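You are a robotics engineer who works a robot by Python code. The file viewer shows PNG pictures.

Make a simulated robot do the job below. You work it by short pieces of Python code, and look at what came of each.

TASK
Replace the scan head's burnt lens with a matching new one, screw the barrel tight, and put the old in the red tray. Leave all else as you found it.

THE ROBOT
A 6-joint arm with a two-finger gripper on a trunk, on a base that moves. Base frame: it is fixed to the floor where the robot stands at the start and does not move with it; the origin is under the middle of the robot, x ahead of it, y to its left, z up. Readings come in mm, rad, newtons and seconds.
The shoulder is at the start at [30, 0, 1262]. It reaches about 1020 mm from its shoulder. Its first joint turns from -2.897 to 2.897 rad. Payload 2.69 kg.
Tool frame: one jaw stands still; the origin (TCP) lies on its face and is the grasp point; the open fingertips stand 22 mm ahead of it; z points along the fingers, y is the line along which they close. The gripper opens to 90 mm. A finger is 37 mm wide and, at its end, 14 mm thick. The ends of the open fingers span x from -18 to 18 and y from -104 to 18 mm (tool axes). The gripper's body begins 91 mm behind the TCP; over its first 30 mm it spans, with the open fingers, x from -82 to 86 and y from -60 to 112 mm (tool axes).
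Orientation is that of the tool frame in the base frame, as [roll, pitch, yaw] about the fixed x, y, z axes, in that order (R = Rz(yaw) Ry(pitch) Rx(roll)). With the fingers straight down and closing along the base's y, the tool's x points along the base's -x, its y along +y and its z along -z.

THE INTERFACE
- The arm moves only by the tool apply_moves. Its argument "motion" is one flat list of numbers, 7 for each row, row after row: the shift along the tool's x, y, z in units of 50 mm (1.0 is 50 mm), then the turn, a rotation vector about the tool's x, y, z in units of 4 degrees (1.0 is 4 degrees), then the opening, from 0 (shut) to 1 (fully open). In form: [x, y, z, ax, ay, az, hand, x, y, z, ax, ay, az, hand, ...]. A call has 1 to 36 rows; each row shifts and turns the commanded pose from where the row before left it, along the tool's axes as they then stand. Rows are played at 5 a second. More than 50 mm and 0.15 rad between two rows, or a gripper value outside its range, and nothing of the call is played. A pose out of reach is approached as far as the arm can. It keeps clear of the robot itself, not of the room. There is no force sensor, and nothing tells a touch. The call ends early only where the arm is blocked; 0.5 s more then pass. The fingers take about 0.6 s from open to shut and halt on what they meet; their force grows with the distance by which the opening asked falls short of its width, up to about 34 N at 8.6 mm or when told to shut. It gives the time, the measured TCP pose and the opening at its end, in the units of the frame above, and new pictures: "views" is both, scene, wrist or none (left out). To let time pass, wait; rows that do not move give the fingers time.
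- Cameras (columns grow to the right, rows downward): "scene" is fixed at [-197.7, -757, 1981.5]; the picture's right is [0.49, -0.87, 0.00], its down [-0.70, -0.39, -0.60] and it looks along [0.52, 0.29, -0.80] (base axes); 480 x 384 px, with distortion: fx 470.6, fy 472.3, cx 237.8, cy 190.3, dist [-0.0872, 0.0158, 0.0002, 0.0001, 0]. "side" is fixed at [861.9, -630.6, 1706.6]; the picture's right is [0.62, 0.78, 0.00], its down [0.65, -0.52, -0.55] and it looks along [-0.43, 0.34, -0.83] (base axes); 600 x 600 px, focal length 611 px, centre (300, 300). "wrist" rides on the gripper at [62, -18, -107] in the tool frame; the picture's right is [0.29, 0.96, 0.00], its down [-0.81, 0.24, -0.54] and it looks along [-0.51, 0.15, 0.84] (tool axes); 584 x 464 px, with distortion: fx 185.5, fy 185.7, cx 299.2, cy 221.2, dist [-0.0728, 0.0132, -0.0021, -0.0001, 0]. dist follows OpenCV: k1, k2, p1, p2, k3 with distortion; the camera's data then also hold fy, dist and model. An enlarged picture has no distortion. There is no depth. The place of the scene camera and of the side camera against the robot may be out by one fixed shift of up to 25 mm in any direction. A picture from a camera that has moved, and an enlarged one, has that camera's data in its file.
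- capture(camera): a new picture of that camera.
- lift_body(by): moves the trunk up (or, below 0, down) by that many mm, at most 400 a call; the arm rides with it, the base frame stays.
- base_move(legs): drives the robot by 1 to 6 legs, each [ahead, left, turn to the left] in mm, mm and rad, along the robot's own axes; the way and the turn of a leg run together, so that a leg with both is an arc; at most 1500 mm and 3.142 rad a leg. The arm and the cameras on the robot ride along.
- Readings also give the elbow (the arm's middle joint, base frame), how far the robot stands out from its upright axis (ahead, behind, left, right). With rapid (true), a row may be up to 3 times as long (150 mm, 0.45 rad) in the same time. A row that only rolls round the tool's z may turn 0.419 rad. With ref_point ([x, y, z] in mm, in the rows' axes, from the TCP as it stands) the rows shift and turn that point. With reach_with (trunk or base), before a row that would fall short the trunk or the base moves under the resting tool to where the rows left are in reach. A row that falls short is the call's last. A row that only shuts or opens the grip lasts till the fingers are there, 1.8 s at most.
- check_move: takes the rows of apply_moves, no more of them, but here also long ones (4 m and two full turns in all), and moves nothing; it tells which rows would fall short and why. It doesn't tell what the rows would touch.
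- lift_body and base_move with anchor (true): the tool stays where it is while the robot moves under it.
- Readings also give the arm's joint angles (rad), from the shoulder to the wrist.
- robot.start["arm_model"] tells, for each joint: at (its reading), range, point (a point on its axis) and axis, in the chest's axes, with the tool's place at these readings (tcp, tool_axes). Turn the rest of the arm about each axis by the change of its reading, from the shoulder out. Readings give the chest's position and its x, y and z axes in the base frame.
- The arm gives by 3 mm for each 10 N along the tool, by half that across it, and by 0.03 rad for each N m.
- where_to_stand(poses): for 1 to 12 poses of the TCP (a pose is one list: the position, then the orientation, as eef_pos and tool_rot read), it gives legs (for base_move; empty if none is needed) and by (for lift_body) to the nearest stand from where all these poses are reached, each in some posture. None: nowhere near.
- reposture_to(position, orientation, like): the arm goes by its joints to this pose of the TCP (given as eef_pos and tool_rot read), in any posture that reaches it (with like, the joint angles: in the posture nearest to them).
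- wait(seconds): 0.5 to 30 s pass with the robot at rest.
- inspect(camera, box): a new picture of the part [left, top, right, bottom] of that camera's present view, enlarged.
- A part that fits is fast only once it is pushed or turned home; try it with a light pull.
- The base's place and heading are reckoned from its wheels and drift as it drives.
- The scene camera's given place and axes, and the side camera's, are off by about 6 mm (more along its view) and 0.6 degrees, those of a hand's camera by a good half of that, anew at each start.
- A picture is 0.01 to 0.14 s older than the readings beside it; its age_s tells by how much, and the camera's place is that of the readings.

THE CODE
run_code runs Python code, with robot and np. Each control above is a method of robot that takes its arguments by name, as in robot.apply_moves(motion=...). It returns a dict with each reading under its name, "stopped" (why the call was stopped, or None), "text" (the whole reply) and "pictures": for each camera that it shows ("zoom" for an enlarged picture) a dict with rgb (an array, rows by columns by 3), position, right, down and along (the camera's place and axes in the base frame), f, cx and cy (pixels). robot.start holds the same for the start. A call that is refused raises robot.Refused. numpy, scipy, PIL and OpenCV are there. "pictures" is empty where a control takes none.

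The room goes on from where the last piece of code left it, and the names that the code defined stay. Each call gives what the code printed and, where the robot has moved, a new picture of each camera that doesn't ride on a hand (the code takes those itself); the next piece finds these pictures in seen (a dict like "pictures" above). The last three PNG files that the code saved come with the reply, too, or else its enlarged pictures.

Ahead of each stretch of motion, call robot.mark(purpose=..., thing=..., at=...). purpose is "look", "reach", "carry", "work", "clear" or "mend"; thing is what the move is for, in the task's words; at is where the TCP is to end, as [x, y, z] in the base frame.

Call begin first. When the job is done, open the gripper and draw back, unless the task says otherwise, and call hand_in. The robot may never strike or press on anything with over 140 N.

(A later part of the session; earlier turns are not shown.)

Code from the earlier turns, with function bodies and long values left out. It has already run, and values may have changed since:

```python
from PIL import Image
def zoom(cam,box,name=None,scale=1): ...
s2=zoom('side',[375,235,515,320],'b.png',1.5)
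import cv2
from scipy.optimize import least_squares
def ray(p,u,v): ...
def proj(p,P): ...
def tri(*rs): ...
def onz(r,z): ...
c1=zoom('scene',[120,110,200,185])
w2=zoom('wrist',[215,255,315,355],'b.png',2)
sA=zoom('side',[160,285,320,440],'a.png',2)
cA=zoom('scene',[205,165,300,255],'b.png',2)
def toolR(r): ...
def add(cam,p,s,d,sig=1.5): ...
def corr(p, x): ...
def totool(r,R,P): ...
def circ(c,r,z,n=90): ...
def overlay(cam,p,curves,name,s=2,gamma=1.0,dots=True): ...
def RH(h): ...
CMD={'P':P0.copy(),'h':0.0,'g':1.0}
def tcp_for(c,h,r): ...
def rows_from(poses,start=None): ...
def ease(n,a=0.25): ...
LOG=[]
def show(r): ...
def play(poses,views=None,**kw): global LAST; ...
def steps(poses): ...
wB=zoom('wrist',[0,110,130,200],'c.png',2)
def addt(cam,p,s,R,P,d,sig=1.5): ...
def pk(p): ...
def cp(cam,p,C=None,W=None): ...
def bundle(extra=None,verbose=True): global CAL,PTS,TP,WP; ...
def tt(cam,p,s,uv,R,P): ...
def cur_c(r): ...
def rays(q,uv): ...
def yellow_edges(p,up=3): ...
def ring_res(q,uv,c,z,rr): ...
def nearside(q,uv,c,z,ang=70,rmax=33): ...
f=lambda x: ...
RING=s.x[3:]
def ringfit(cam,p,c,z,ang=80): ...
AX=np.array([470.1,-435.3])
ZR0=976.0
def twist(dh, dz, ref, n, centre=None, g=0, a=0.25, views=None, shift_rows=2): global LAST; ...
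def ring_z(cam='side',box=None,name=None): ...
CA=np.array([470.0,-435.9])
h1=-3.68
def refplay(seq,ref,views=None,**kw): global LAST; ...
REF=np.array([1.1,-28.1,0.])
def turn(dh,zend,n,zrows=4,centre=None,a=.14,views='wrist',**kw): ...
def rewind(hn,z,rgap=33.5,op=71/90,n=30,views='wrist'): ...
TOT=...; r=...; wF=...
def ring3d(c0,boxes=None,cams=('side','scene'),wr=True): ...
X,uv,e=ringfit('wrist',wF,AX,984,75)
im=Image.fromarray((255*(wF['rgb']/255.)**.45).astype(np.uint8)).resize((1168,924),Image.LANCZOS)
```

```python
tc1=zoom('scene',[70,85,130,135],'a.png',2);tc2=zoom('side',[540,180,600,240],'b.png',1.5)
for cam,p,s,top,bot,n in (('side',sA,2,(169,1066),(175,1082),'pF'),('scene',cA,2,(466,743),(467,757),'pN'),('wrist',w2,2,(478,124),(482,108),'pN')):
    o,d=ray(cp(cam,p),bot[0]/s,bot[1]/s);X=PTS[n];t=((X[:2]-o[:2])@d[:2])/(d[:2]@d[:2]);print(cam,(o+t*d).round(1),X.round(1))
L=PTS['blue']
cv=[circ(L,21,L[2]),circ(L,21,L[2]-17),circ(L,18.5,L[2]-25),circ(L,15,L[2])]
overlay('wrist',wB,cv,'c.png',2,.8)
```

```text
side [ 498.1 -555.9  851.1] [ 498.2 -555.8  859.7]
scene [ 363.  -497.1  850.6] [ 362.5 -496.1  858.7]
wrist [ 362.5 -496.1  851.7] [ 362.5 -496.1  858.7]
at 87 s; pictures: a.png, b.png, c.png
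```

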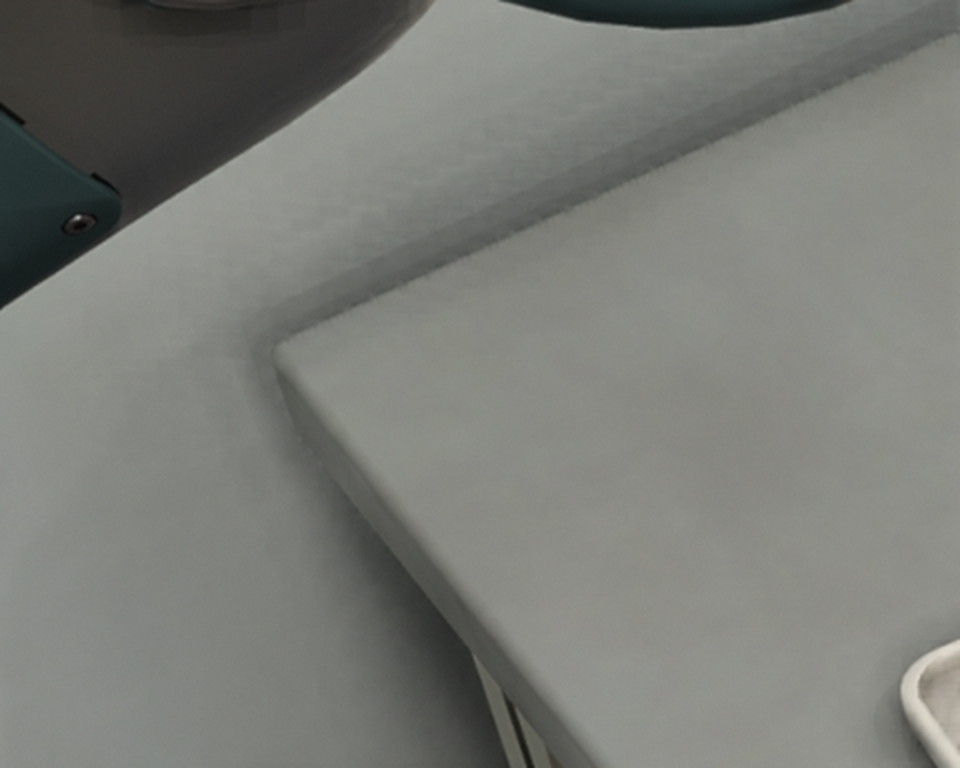

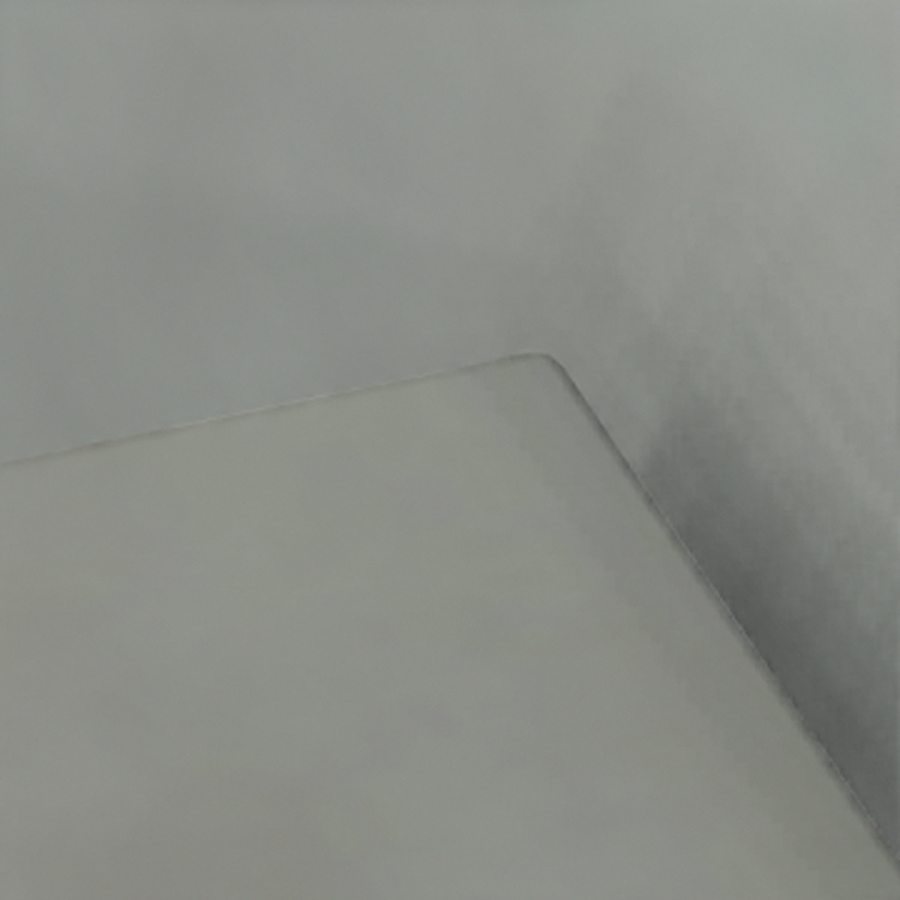

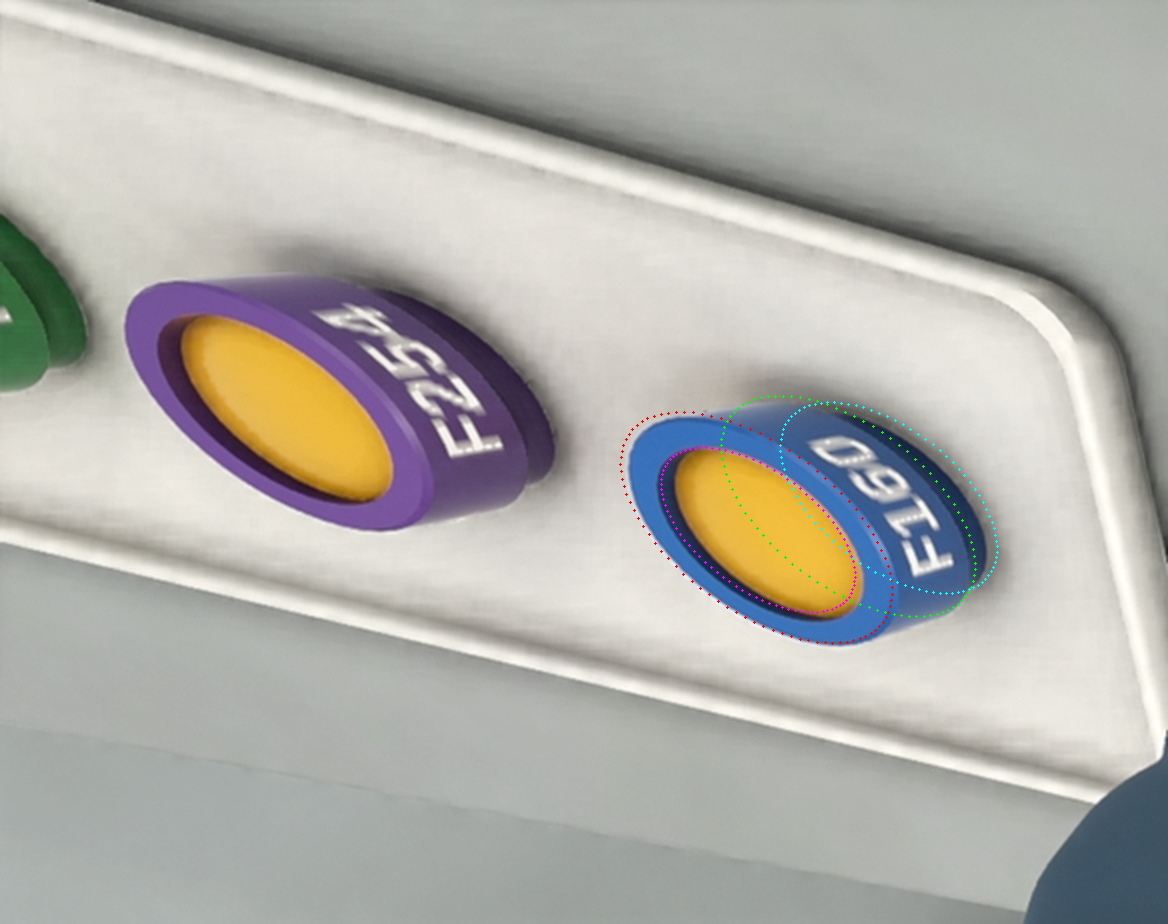

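```python
def smooth(wps,rad):
    # polyline with rounded corners, dense
    W=[np.array(w,float) for w in wps];out=[W[0]]
    for i in range(1,len(W)-1):
        a,b,c=W[i-1],W[i],W[i+1];rr=rad[i-1] if hasattr(rad,'__len__') else rad
        ra,rc=(rr if hasattr(rr,'__len__') else (rr,rr))
        p=b+(a-b)*min(ra/np.linalg.norm(a-b),1);q=b+(c-b)*min(rc/np.linalg.norm(c-b),1)
        for t in np.linspace(0,1,25): out.append((1-t)**2*p+2*t*(1-t)*b+t*t*q)
    out.append(W[-1]);return np.array(out)
def along(path,S):
    L=np.r_[0,np.cumsum(np.linalg.norm(np.diff(path,axis=0),axis=1))]
    return np.stack([np.interp(np.array(S)*L[-1],L,path[:,k]) for k in range(3)],1)
def sstep(S,a,b):
    t=np.clip((np.array(S)-a)/(b-a),0,1);return t*t*(3-2*t)
def travel(wps,rad,n,ref,h1=None,hspan=(0,1),g1=None,gspan=(0,1),a=.35,lin=False):
    c0=CMD['P']+RH(CMD['h'])@ref;S=ease(n,a);C=along(smooth([c0]+list(wps),rad),S)
    T=(np.arange(n)+1)/n
    h1=CMD['h'] if h1 is None else h1;g1=CMD['g'] if g1 is None else g1
    fh=sstep(T,*hspan)
    if lin: fh=.5*fh+.5*np.clip((T-hspan[0])/(hspan[1]-hspan[0]),0,1)
    H=CMD['h']+(h1-CMD['h'])*fh;G=CMD['g']+(g1-CMD['g'])*sstep(T,*gspan)
    return [(c-RH(h)@ref,h,g) for c,h,g in zip(C,H,G)]
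SPOT=np.array([549.,-279.])
poses=travel([[*(CA+[0,.8]),1030],[*SPOT,1030],[*SPOT,890]],[(25,50),(70,80)],20,REF,a=.45)
print(steps(poses));print(np.array([p[0]+RH(p[1])@REF for p in poses]).round(0).tolist())
robot.mark(purpose='carry',thing='barrel',at=[float(x) for x in poses[-1][0]-[0,0,14]])
r=play(poses,views='wrist')
Image.fromarray(r['pictures']['wrist']['rgb']).resize((1168,928),Image.LANCZOS).save('a.png')
hS=zoom('side',[195,300,275,380],'b.png',1.5);hC=zoom('scene',[222,168,282,228],'c.png',2)
```

```text
(20, np.float64(30.4), np.float64(0.0))
[[470.0, -436.0, 971.0], [470.0, -436.0, 976.0], [470.0, -436.0, 985.0], [470.0, -436.0, 997.0], [470.0, -434.0, 1012.0], [476.0, -423.0, 1024.0], [486.0, -404.0, 1029.0], [497.0, -381.0, 1030.0], [510.0, -356.0, 1030.0], [524.0, -328.0, 1029.0], [537.0, -303.0, 1019.0], [545.0, -287.0, 997.0], [548.0, -281.0, 973.0], [549.0, -279.0, 951.0], [549.0, -279.0, 932.0], [549.0, -279.0, 917.0], [549.0, -279.0, 905.0], [549.0, -279.0, 897.0], [549.0, -279.0, 892.0], [549.0, -279.0, 890.0]]
t 91.6 stopped None pos [576.4, -268.9, 894.0] err [0.2 3.1 4. ] h -1.28 dh -0.0016 tilt [-0.0028  0.0002] gap 55.2 q [0.459, 1.049, 0.0, 1.531, 0.002, 0.56, 0.82]
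at 92 s; pictures: scene, side, a.png, b.png, c.png
```

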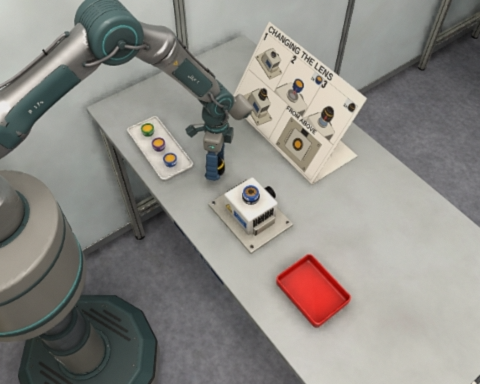

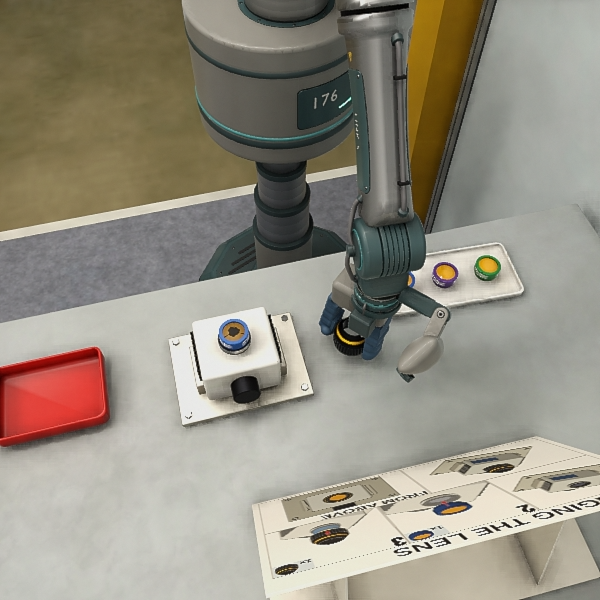

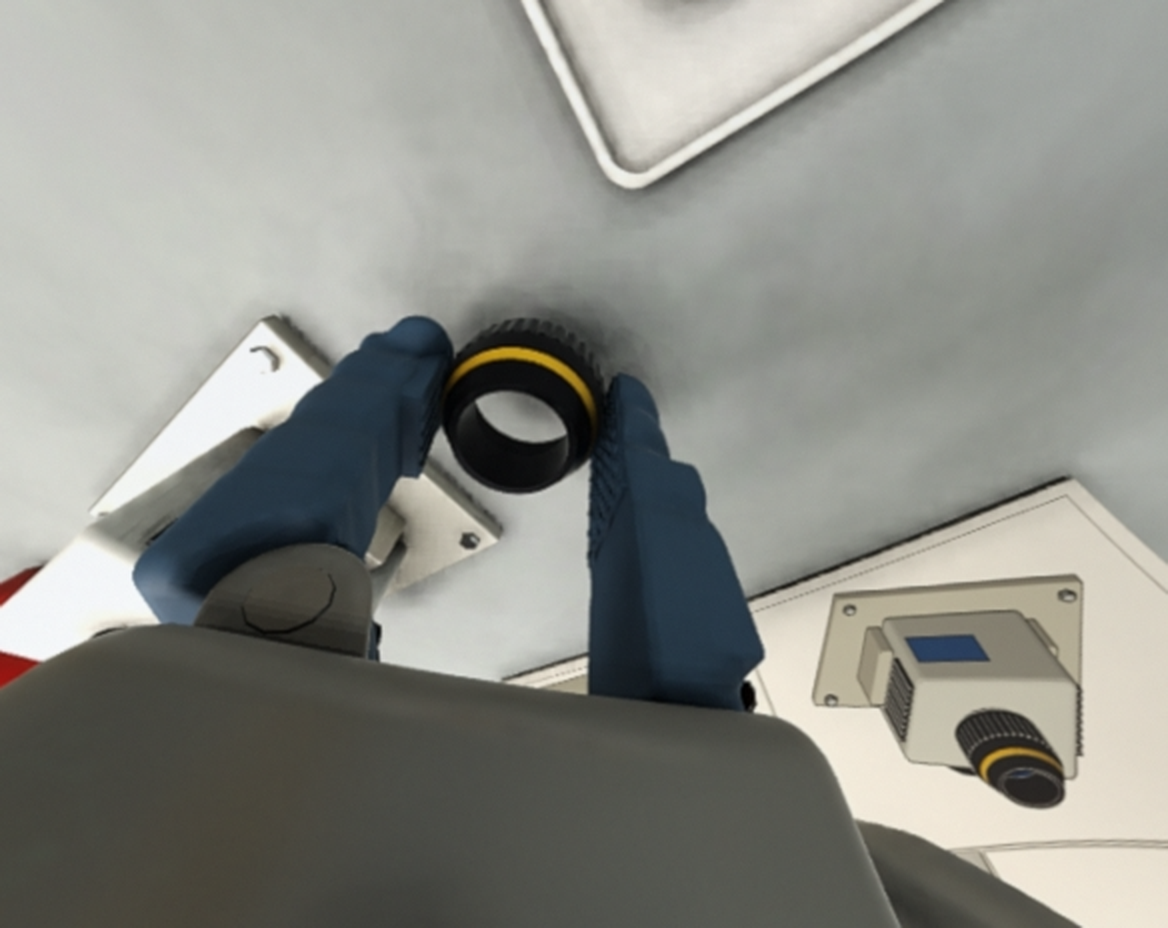

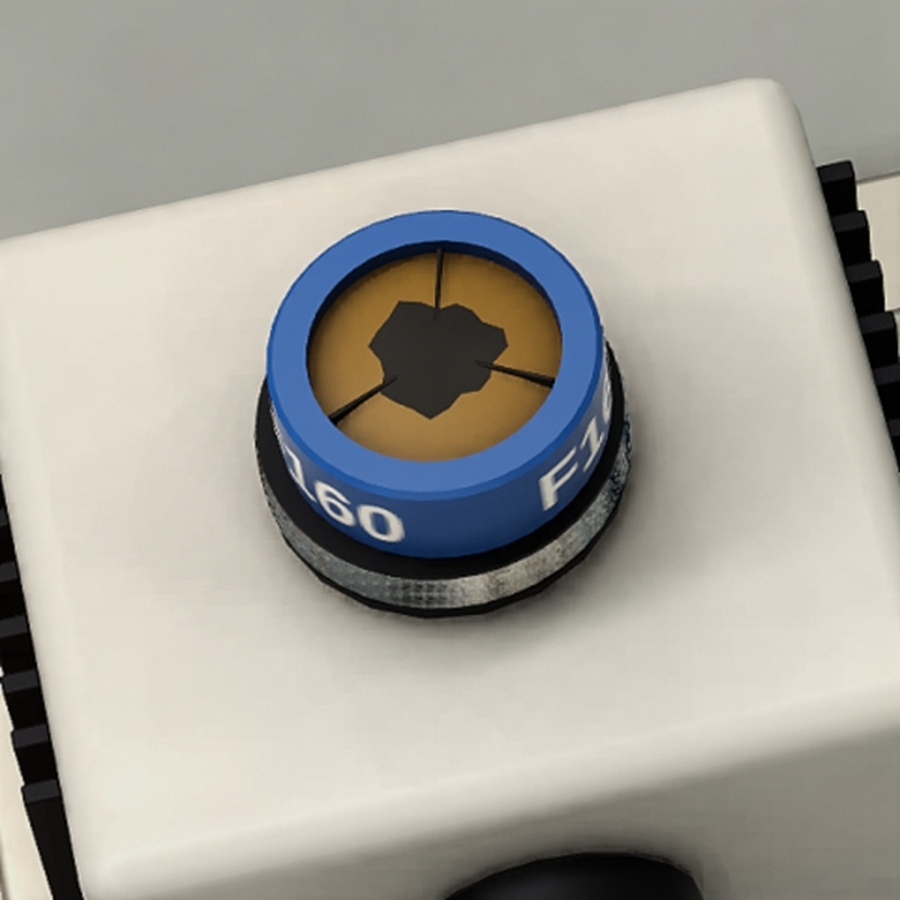

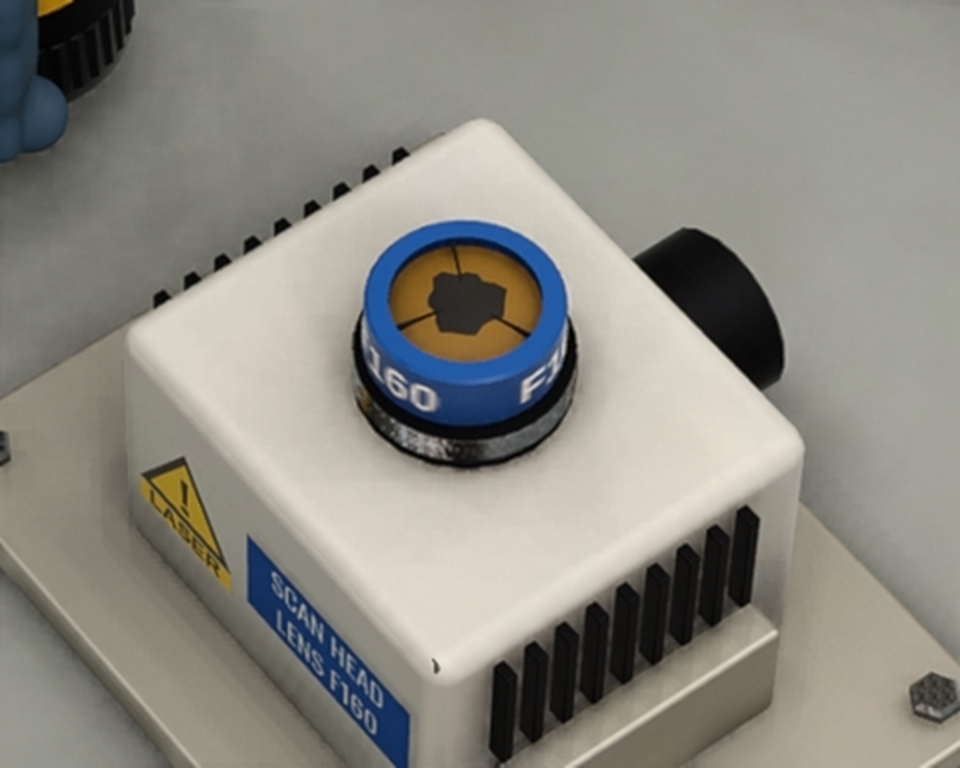

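```python
print(r['text'])
X,uv,e=ringfit('wrist',zoom('wrist',[170,120,370,320]),[549,-275],906,75);print(X,e,toolR(r).T@(X-r['eef_pos']))
print(ring3d([549,-275,906]))
bS=zoom('side',[310,295,390,375]);bC=zoom('scene',[195,140,250,195])
c=np.array([549.6,-274.8]);z=906
cv=[circ(c,RING[0],z),circ(c,28.3,z-13),circ(c,28.3,z-33),circ(c,26,z-38)]
overlay('side',bS,cv,'a.png',1.5,.6);overlay('scene',bC,cv,'b.png',2,.6)
cv=[circ(AX,20.5,961),circ(AX,20.5,944),circ(AX,23.5,943),circ(AX,23.5,935)]
overlay('side',hS,cv,'c.png',1.5,.6)
```

```text
clock: 91.6
eef_pos: [576.4, -268.9, 894.0]
tool_rot: [-3.139, -0.001, 1.86]
finger_gap: 55.2
joint angles: [0.459, 1.049, 0.0, 1.531, 0.002, 0.56, 0.82]
elbow: [361.9, -163.7, 1430.3]
joints allow a turn about the tool's z of: [2.094, -3.84]
trunk travel left (down, up): [-331.0, 209.0]
robot x, y, heading: [-0.7, -1.5, -0.003]
stands out: [706.0, 270.0, 270.0, 337.0]
chest position: [4.4, -1.8, 1261.4]
chest axes: [[1.0, 0.0, -0.0037], [0.0, 1.0, 0.0016], [0.0037, -0.0016, 1.0]]
[ 548.66691774 -274.24621533  904.06878725] 0.11988090153496986 [  2.79504517 -28.13204821  -9.99309425]
(array([ 549.16, -274.31,  906.99]), [181, 45], np.float64(0.17))
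at 92 s; pictures: a.png, b.png, c.png
```

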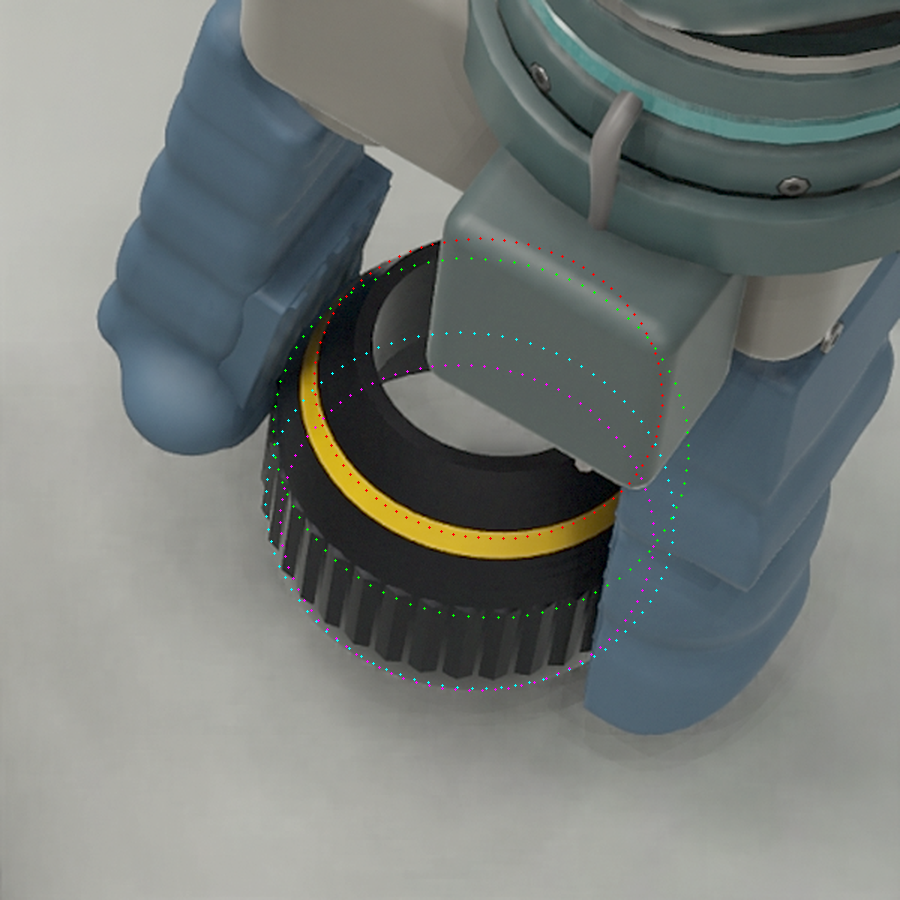

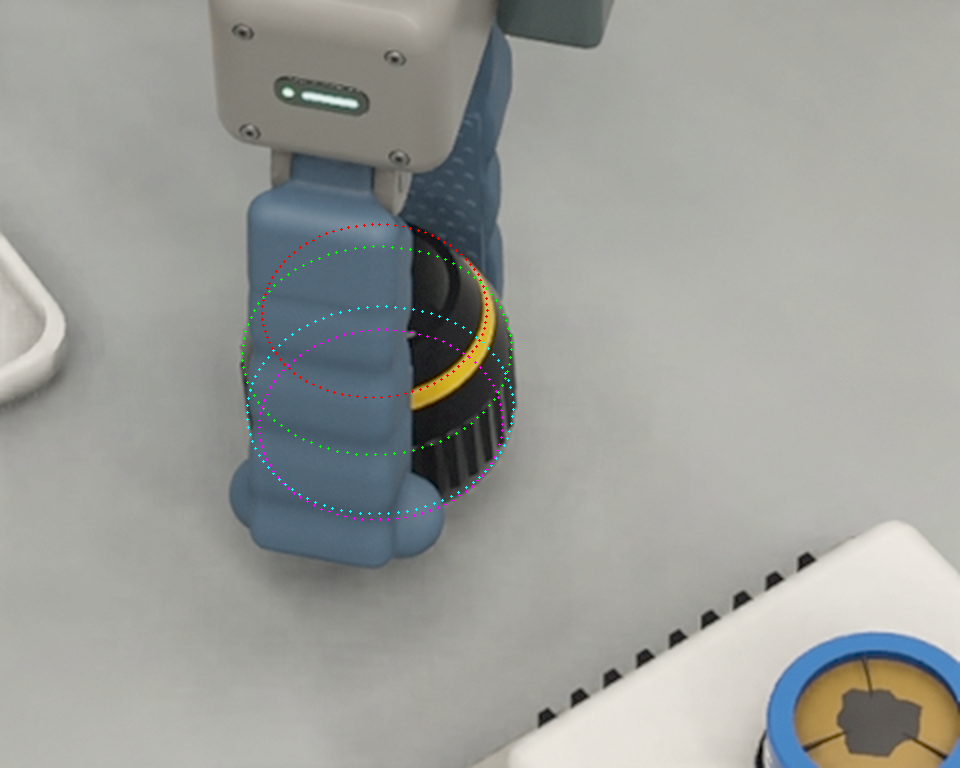

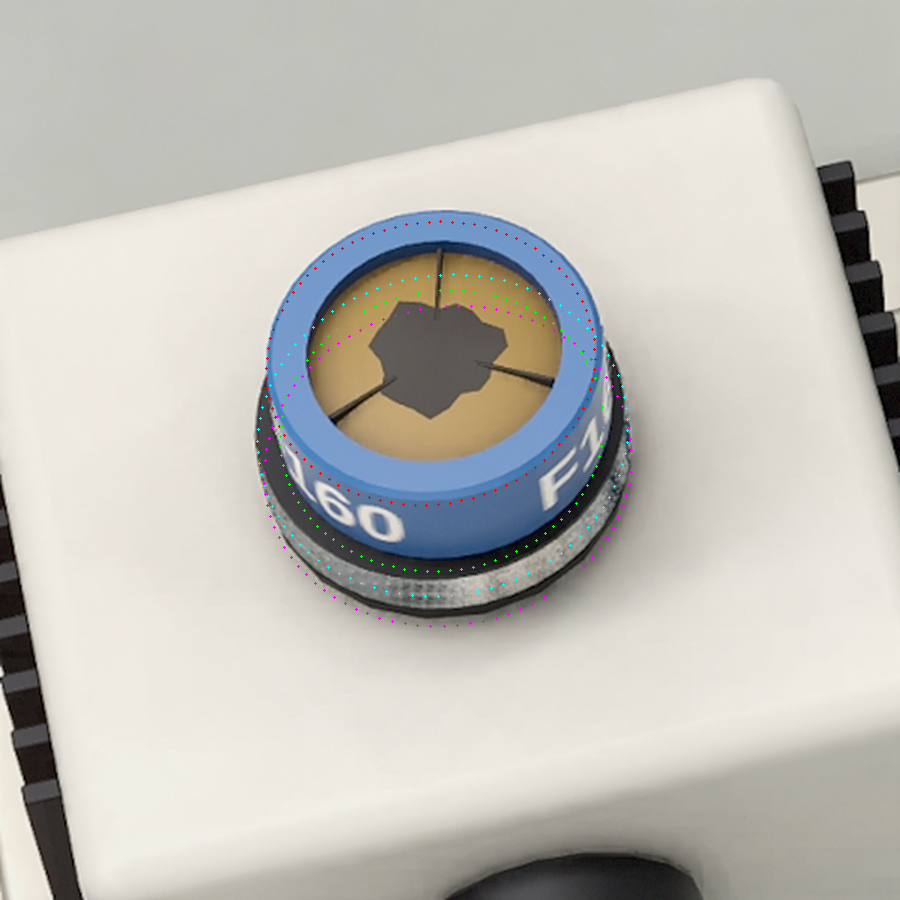

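```python
Rn=toolR(r);Pn=np.array(r['eef_pos'])
print('ball-55',tri(tt('side',bS,1.5,(195,383),Rn,Pn),tt('scene',bC,2,(406,517),Rn,Pn)))
print('ball+55',tri(tt('wrist',wF,2,(325,262),Rn*0+toolR(LOG[-2][1]),np.array(LOG[-2][1]['eef_pos'])),tt('scene',bC,2,(267,495),Rn,Pn)))
def circle_edge(p,mask_fn,up=3,minarea=1500):
    rgb=cv2.resize(p['rgb'],None,fx=up,fy=up,interpolation=cv2.INTER_CUBIC).astype(float)
    m=mask_fn(rgb).astype(np.uint8);cs,hi=cv2.findContours(m,cv2.RETR_CCOMP,cv2.CHAIN_APPROX_NONE)
    return [((c[::5,0,:]+.5)/up-.5) for c in cs if cv2.contourArea(c)>minarea]
blue=lambda a:(a[...,2]-a[...,0]>35)&(a[...,2]>90)
def lens_fit(views,c0,r_out=None):
    # far half of the top's outer edge + near half of the inner edge
    E=[]
    for cam,p in views:
        q=cp(cam,p);uv=np.concatenate(circle_edge(p,blue));o,d=rays(q,uv);X=o+d*((c0[2]-o[2])/d[:,2])[:,None]
        v=X[:,:2]-c0[:2];n=np.linalg.norm(v,axis=1);e=(o[:2]-c0[:2]);e/=np.linalg.norm(e);cs=v@e/n
        E.append((q,uv[(n>18)&(n<24)&(cs<-.15)],uv[(n>12.5)&(n<18)&(cs>.2)]))
    def f(x):
        out=[]
        for q,a,b in E:
            for uv,rr,dz in ((a,x[3],-.5),(b,x[4],0)):
                o,d=rays(q,uv);X=o+d*((x[2]+dz-o[2])/d[:,2])[:,None];out.append(np.hypot(*(X[:,:2]-x[:2]).T)-rr)
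        if r_out: out.append(np.array([x[3]-r_out[0],x[4]-r_out[1]])*100)
        return np.concatenate(out)
    s=least_squares(f,[*c0,20.7,15.5],loss='soft_l1',f_scale=.15);return s.x.round(2),[(len(a),len(b)) for q,a,b in E],np.abs(s.fun).mean().round(3)
print('old',lens_fit([('side',hS),('scene',hC)],np.array([*AX,963.5])))
print('new',lens_fit([('side',s2),('scene',c1)],PTS['blue']))
cv=[circ(AX,20.8,963),circ(AX,20.8,947),circ(AX,23.3,947),circ(AX,23.3,937)]
overlay('side',hS,cv,'a.png',1.5,.6);overlay('scene',hC,cv,'b.png',2,.6)
mf=zoom('wrist',[170,140,250,250]);Image.fromarray((255*(mf['rgb']/255.)**.5).astype(np.uint8)).resize((1168,924),Image.LANCZOS).save('c.png')
```

```text
ball-55 (array([-12.7, -65.3,   5.7]), [1.3, 1.3])
ball+55 (array([ 14. , -65. ,   6.2]), [2.2, 2.2])
old (array([ 470.49, -434.9 ,  963.69,   20.94,   15.9 ]), [(159, 120), (73, 52)], np.float64(0.062))
new (array([ 516.05, -134.44,  878.88,   20.79,   16.26]), [(75, 57), (48, 37)], np.float64(0.107))
at 92 s; pictures: a.png, b.png, c.png
```

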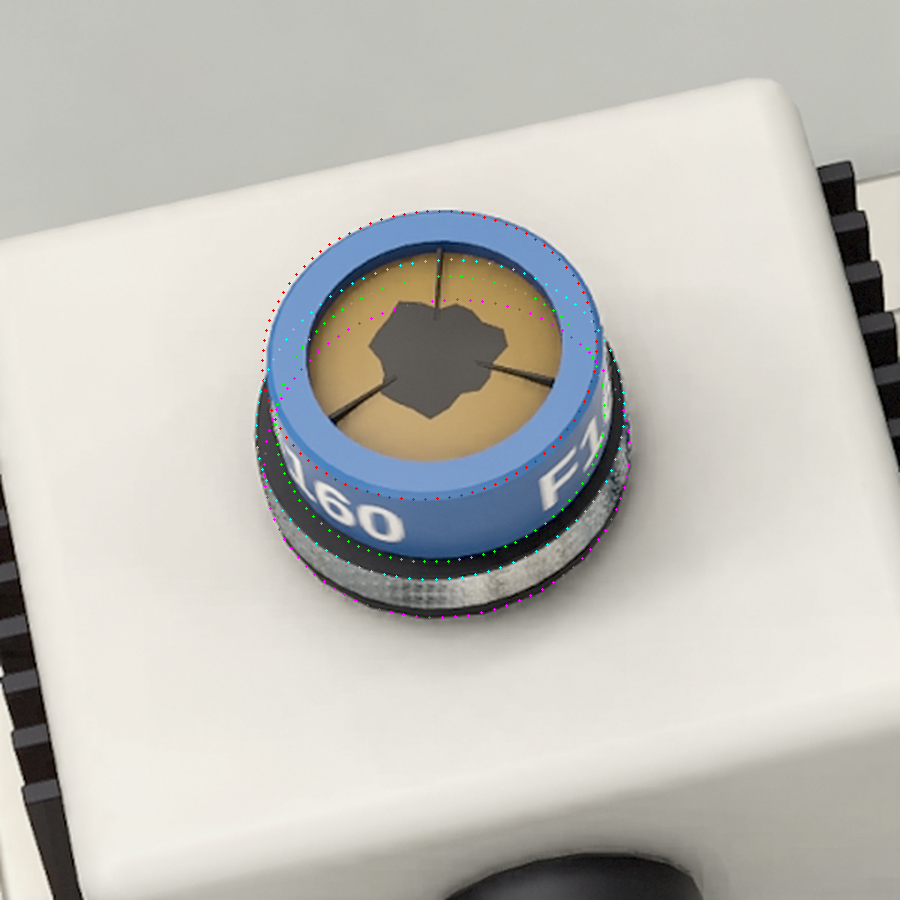

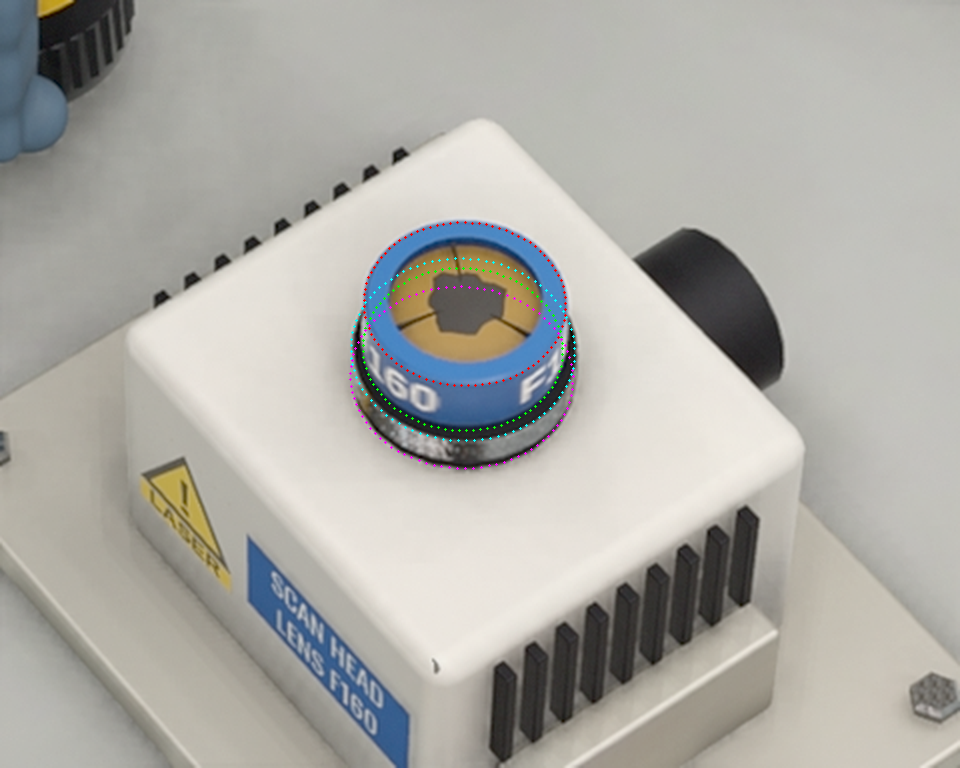

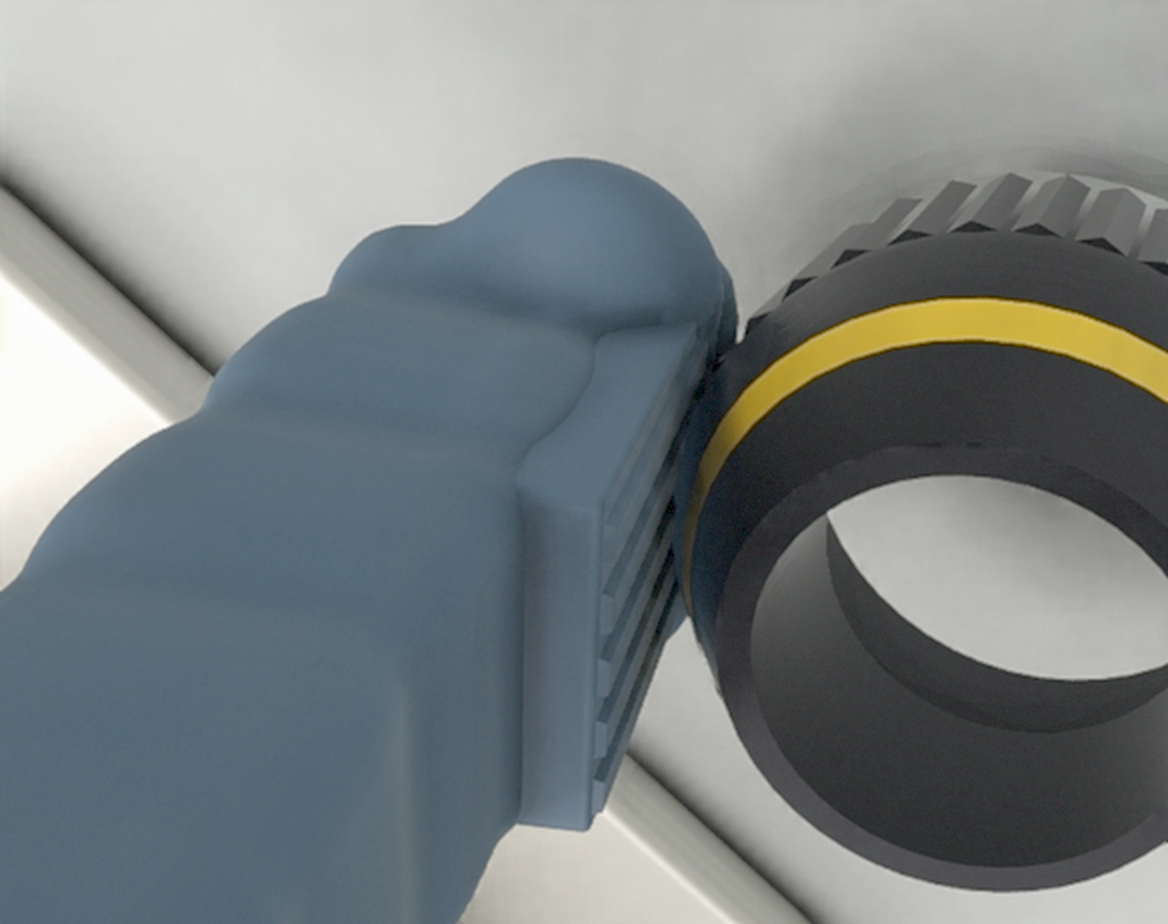

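```python
def rebase(): CMD['P']=np.array(LAST['eef_pos'],float)
rebase()
poses=[(CMD['P']+[0,0,-21.3*s],CMD['h'],0) for s in (.25,.58,.83,.96,1)]
robot.mark(purpose='carry',thing='barrel',at=[float(x) for x in poses[-1][0]])
r=play(poses)
print(ring3d([549,-275,885]))
bS=zoom('side',[310,300,390,380],'a.png',1.5);zoom('wrist',[170,120,370,320],'b.png',2);
```

```text
t 92.8 stopped None pos [575.1, -271.4, 874.3] err [-1.3 -2.5  1.6] h -1.28 dh -0.0006 tilt [-0.0011  0.0059] gap 55.2 q [0.461, 1.091, 0.0, 1.506, 0.005, 0.545, 0.815]
(array([ 549.21, -275.22,  887.03]), [178, 45], np.float64(0.17))
at 93 s; pictures: scene, side, a.png, b.png
```

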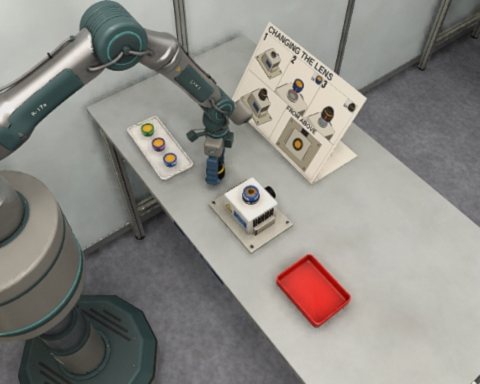

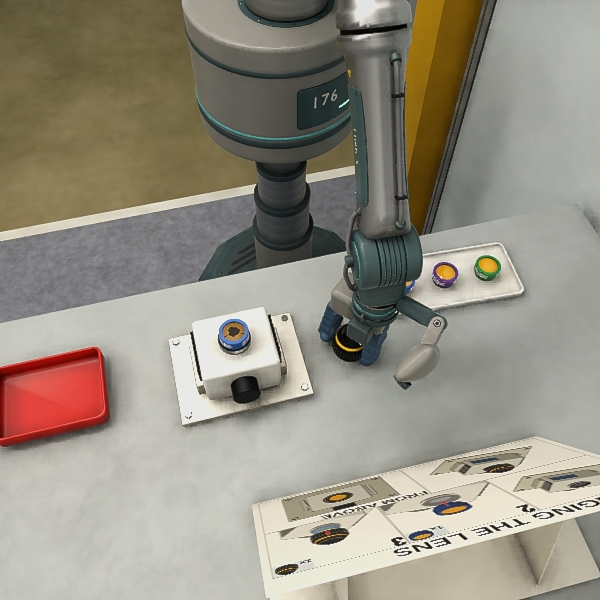

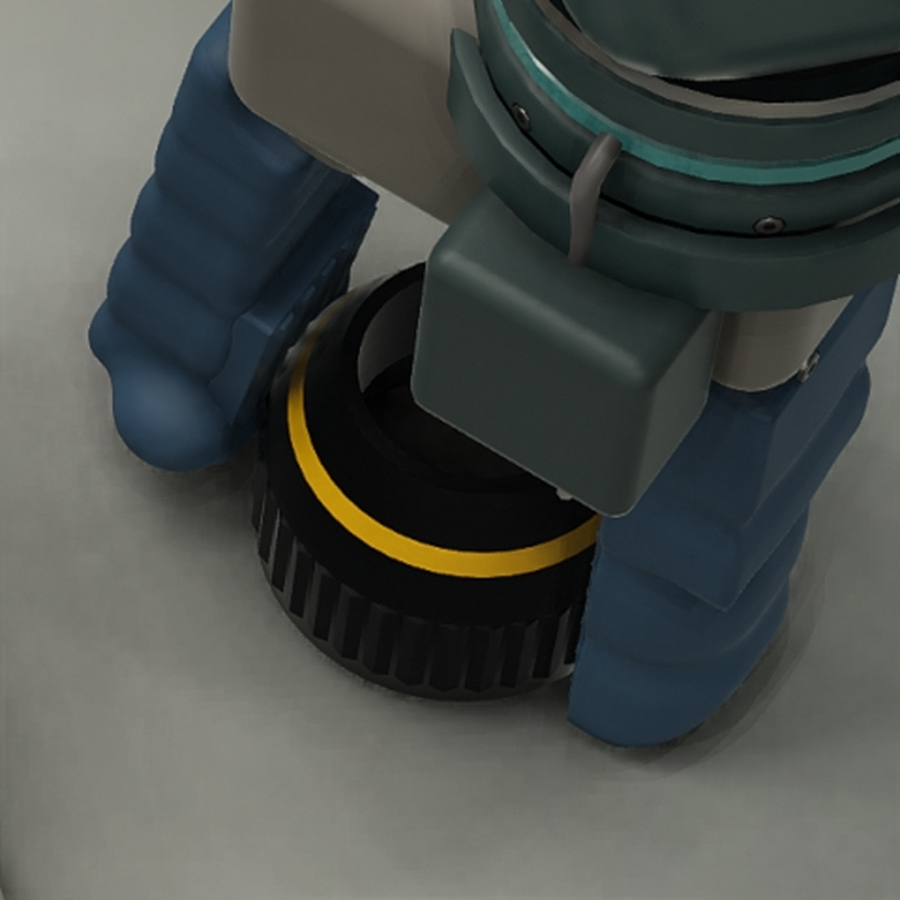

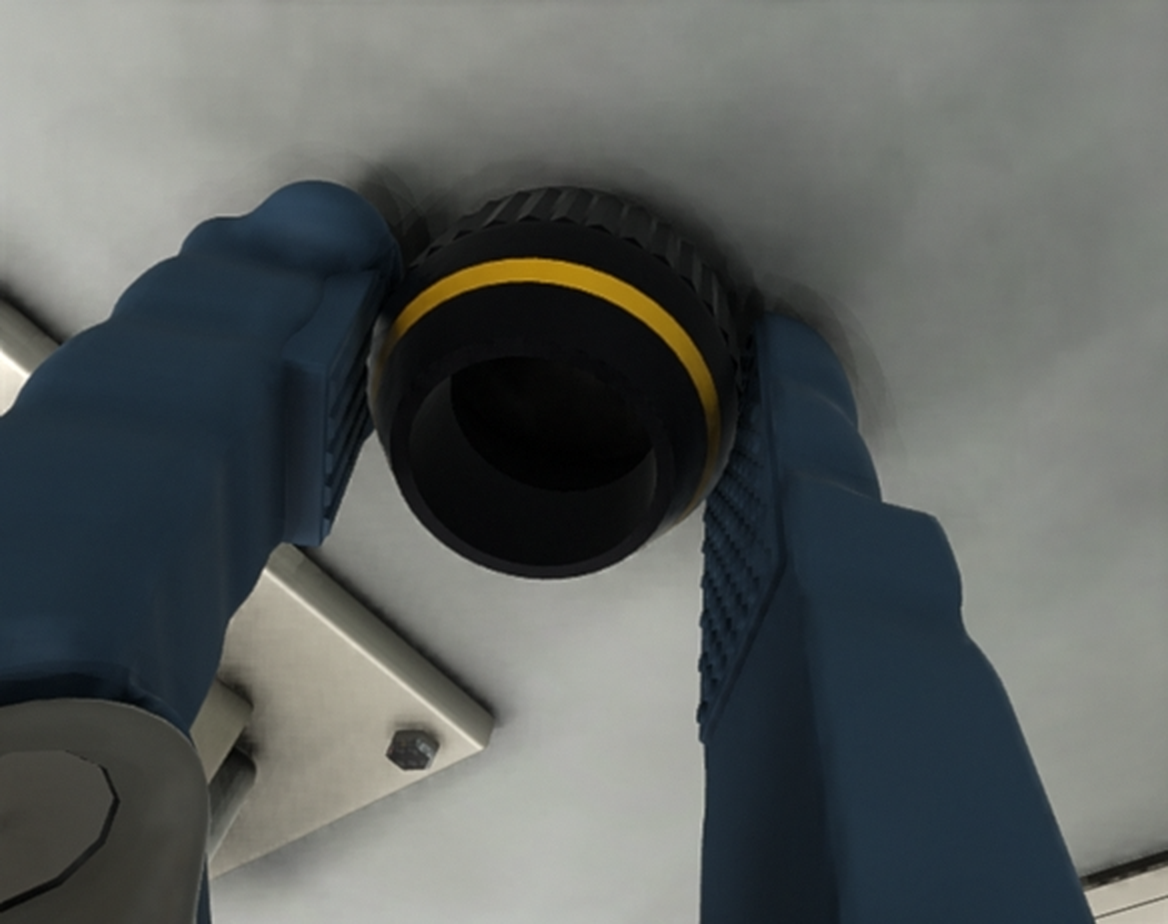

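```python
CMD['P']=CMD['P']+[-.6,-1.2,0]
h=CMD['h'];ty=RH(h)[:,1]
pre=[(CMD['P']+[0,0,1],h,70/90),(CMD['P']+ty*1.5+[0,0,1.5],h,70/90),(CMD['P']+ty*4+[0,0,4],h,70/90)]
save=dict(CMD);CMD.update(P=pre[-1][0],g=70/90)
RL=np.array([0,-25.8,0.]);LO=np.array([470.4,-435.0]);c0=CMD['P']+RH(h)@RL
poses=travel([[c0[0],c0[1],1020],[*LO,1020],[*LO,997]],[(95,80),(50,20)],17,RL,h1=-0.3,hspan=(.25,1),g1=54/90,gspan=(.45,.85),a=.4)
CMD.update(save)
print(steps(pre+poses));print(np.array([p[0]+RH(p[1])@RL for p in poses]).round(0).tolist())
robot.mark(purpose='clear',thing='barrel',at=[float(x) for x in poses[4][0]])
print(robot.check_move(motion=rows_from(pre+poses))['text'])
```

```text
(20, np.float64(28.6), np.float64(0.115))
[[555.0, -276.0, 879.0], [555.0, -276.0, 885.0], [555.0, -276.0, 896.0], [555.0, -276.0, 912.0], [555.0, -276.0, 931.0], [554.0, -278.0, 955.0], [550.0, -286.0, 982.0], [541.0, -302.0, 1005.0], [529.0, -325.0, 1017.0], [515.0, -351.0, 1020.0], [502.0, -376.0, 1020.0], [490.0, -397.0, 1020.0], [481.0, -415.0, 1018.0], [474.0, -427.0, 1013.0], [471.0, -434.0, 1006.0], [470.0, -435.0, 999.0], [470.0, -435.0, 997.0]]
every row is in reach
at 93 s; pictures: scene, side
```

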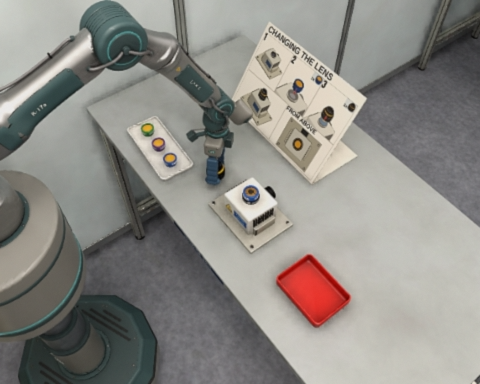

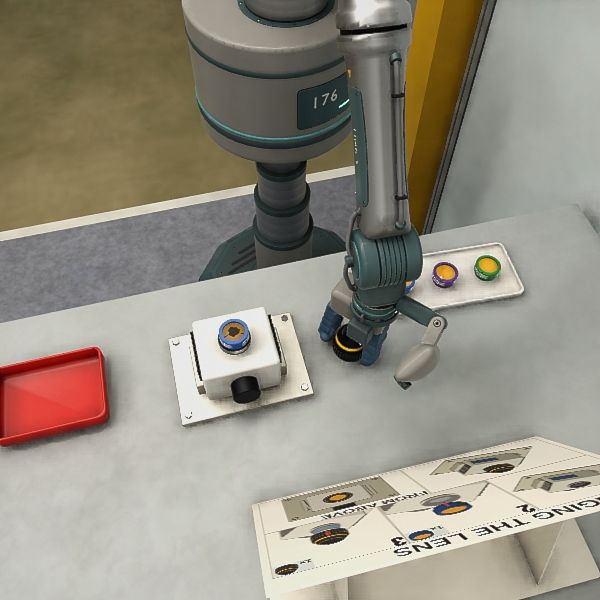

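```python
robot.mark(purpose='clear',thing='barrel',at=[float(x) for x in pre[-1][0]])
r=play(pre)
robot.mark(purpose='reach',thing='burnt lens',at=[float(x) for x in tcp_for([*LO,969.5],-.3,20.6)])
r=play(poses,views='wrist')
wL=zoom('wrist',[170,100,370,300],'a.png',2);sL=zoom('side',[180,270,290,380],'b.png',1.5);cL=zoom('scene',[205,150,285,225],'c.png',2)
print('barrel',ring3d([549,-275,885]))
```

```text
t 93.9 stopped None pos [579.0, -266.6, 874.9] err [-0.6  2.4 -1.8] h -1.28 dh 0.0004 tilt [ 0.0011 -0.0017] gap 70.1 q [0.454, 1.089, 0.0, 1.506, -0.003, 0.541, 0.829]
t 97.7 stopped None pos [478.2, -411.5, 996.2] err [ 0.2 -1.1 -0.8] h -0.3 dh 0.0024 tilt [-0.0005 -0.0015] gap 54.3 q [0.742, 0.853, 0.0, 1.592, -0.003, 0.691, -0.44]
barrel (array([ 548.9 , -275.66,  885.84]), [253, 115], np.float64(0.08))
at 98 s; pictures: scene, side, a.png, b.png, c.png
```

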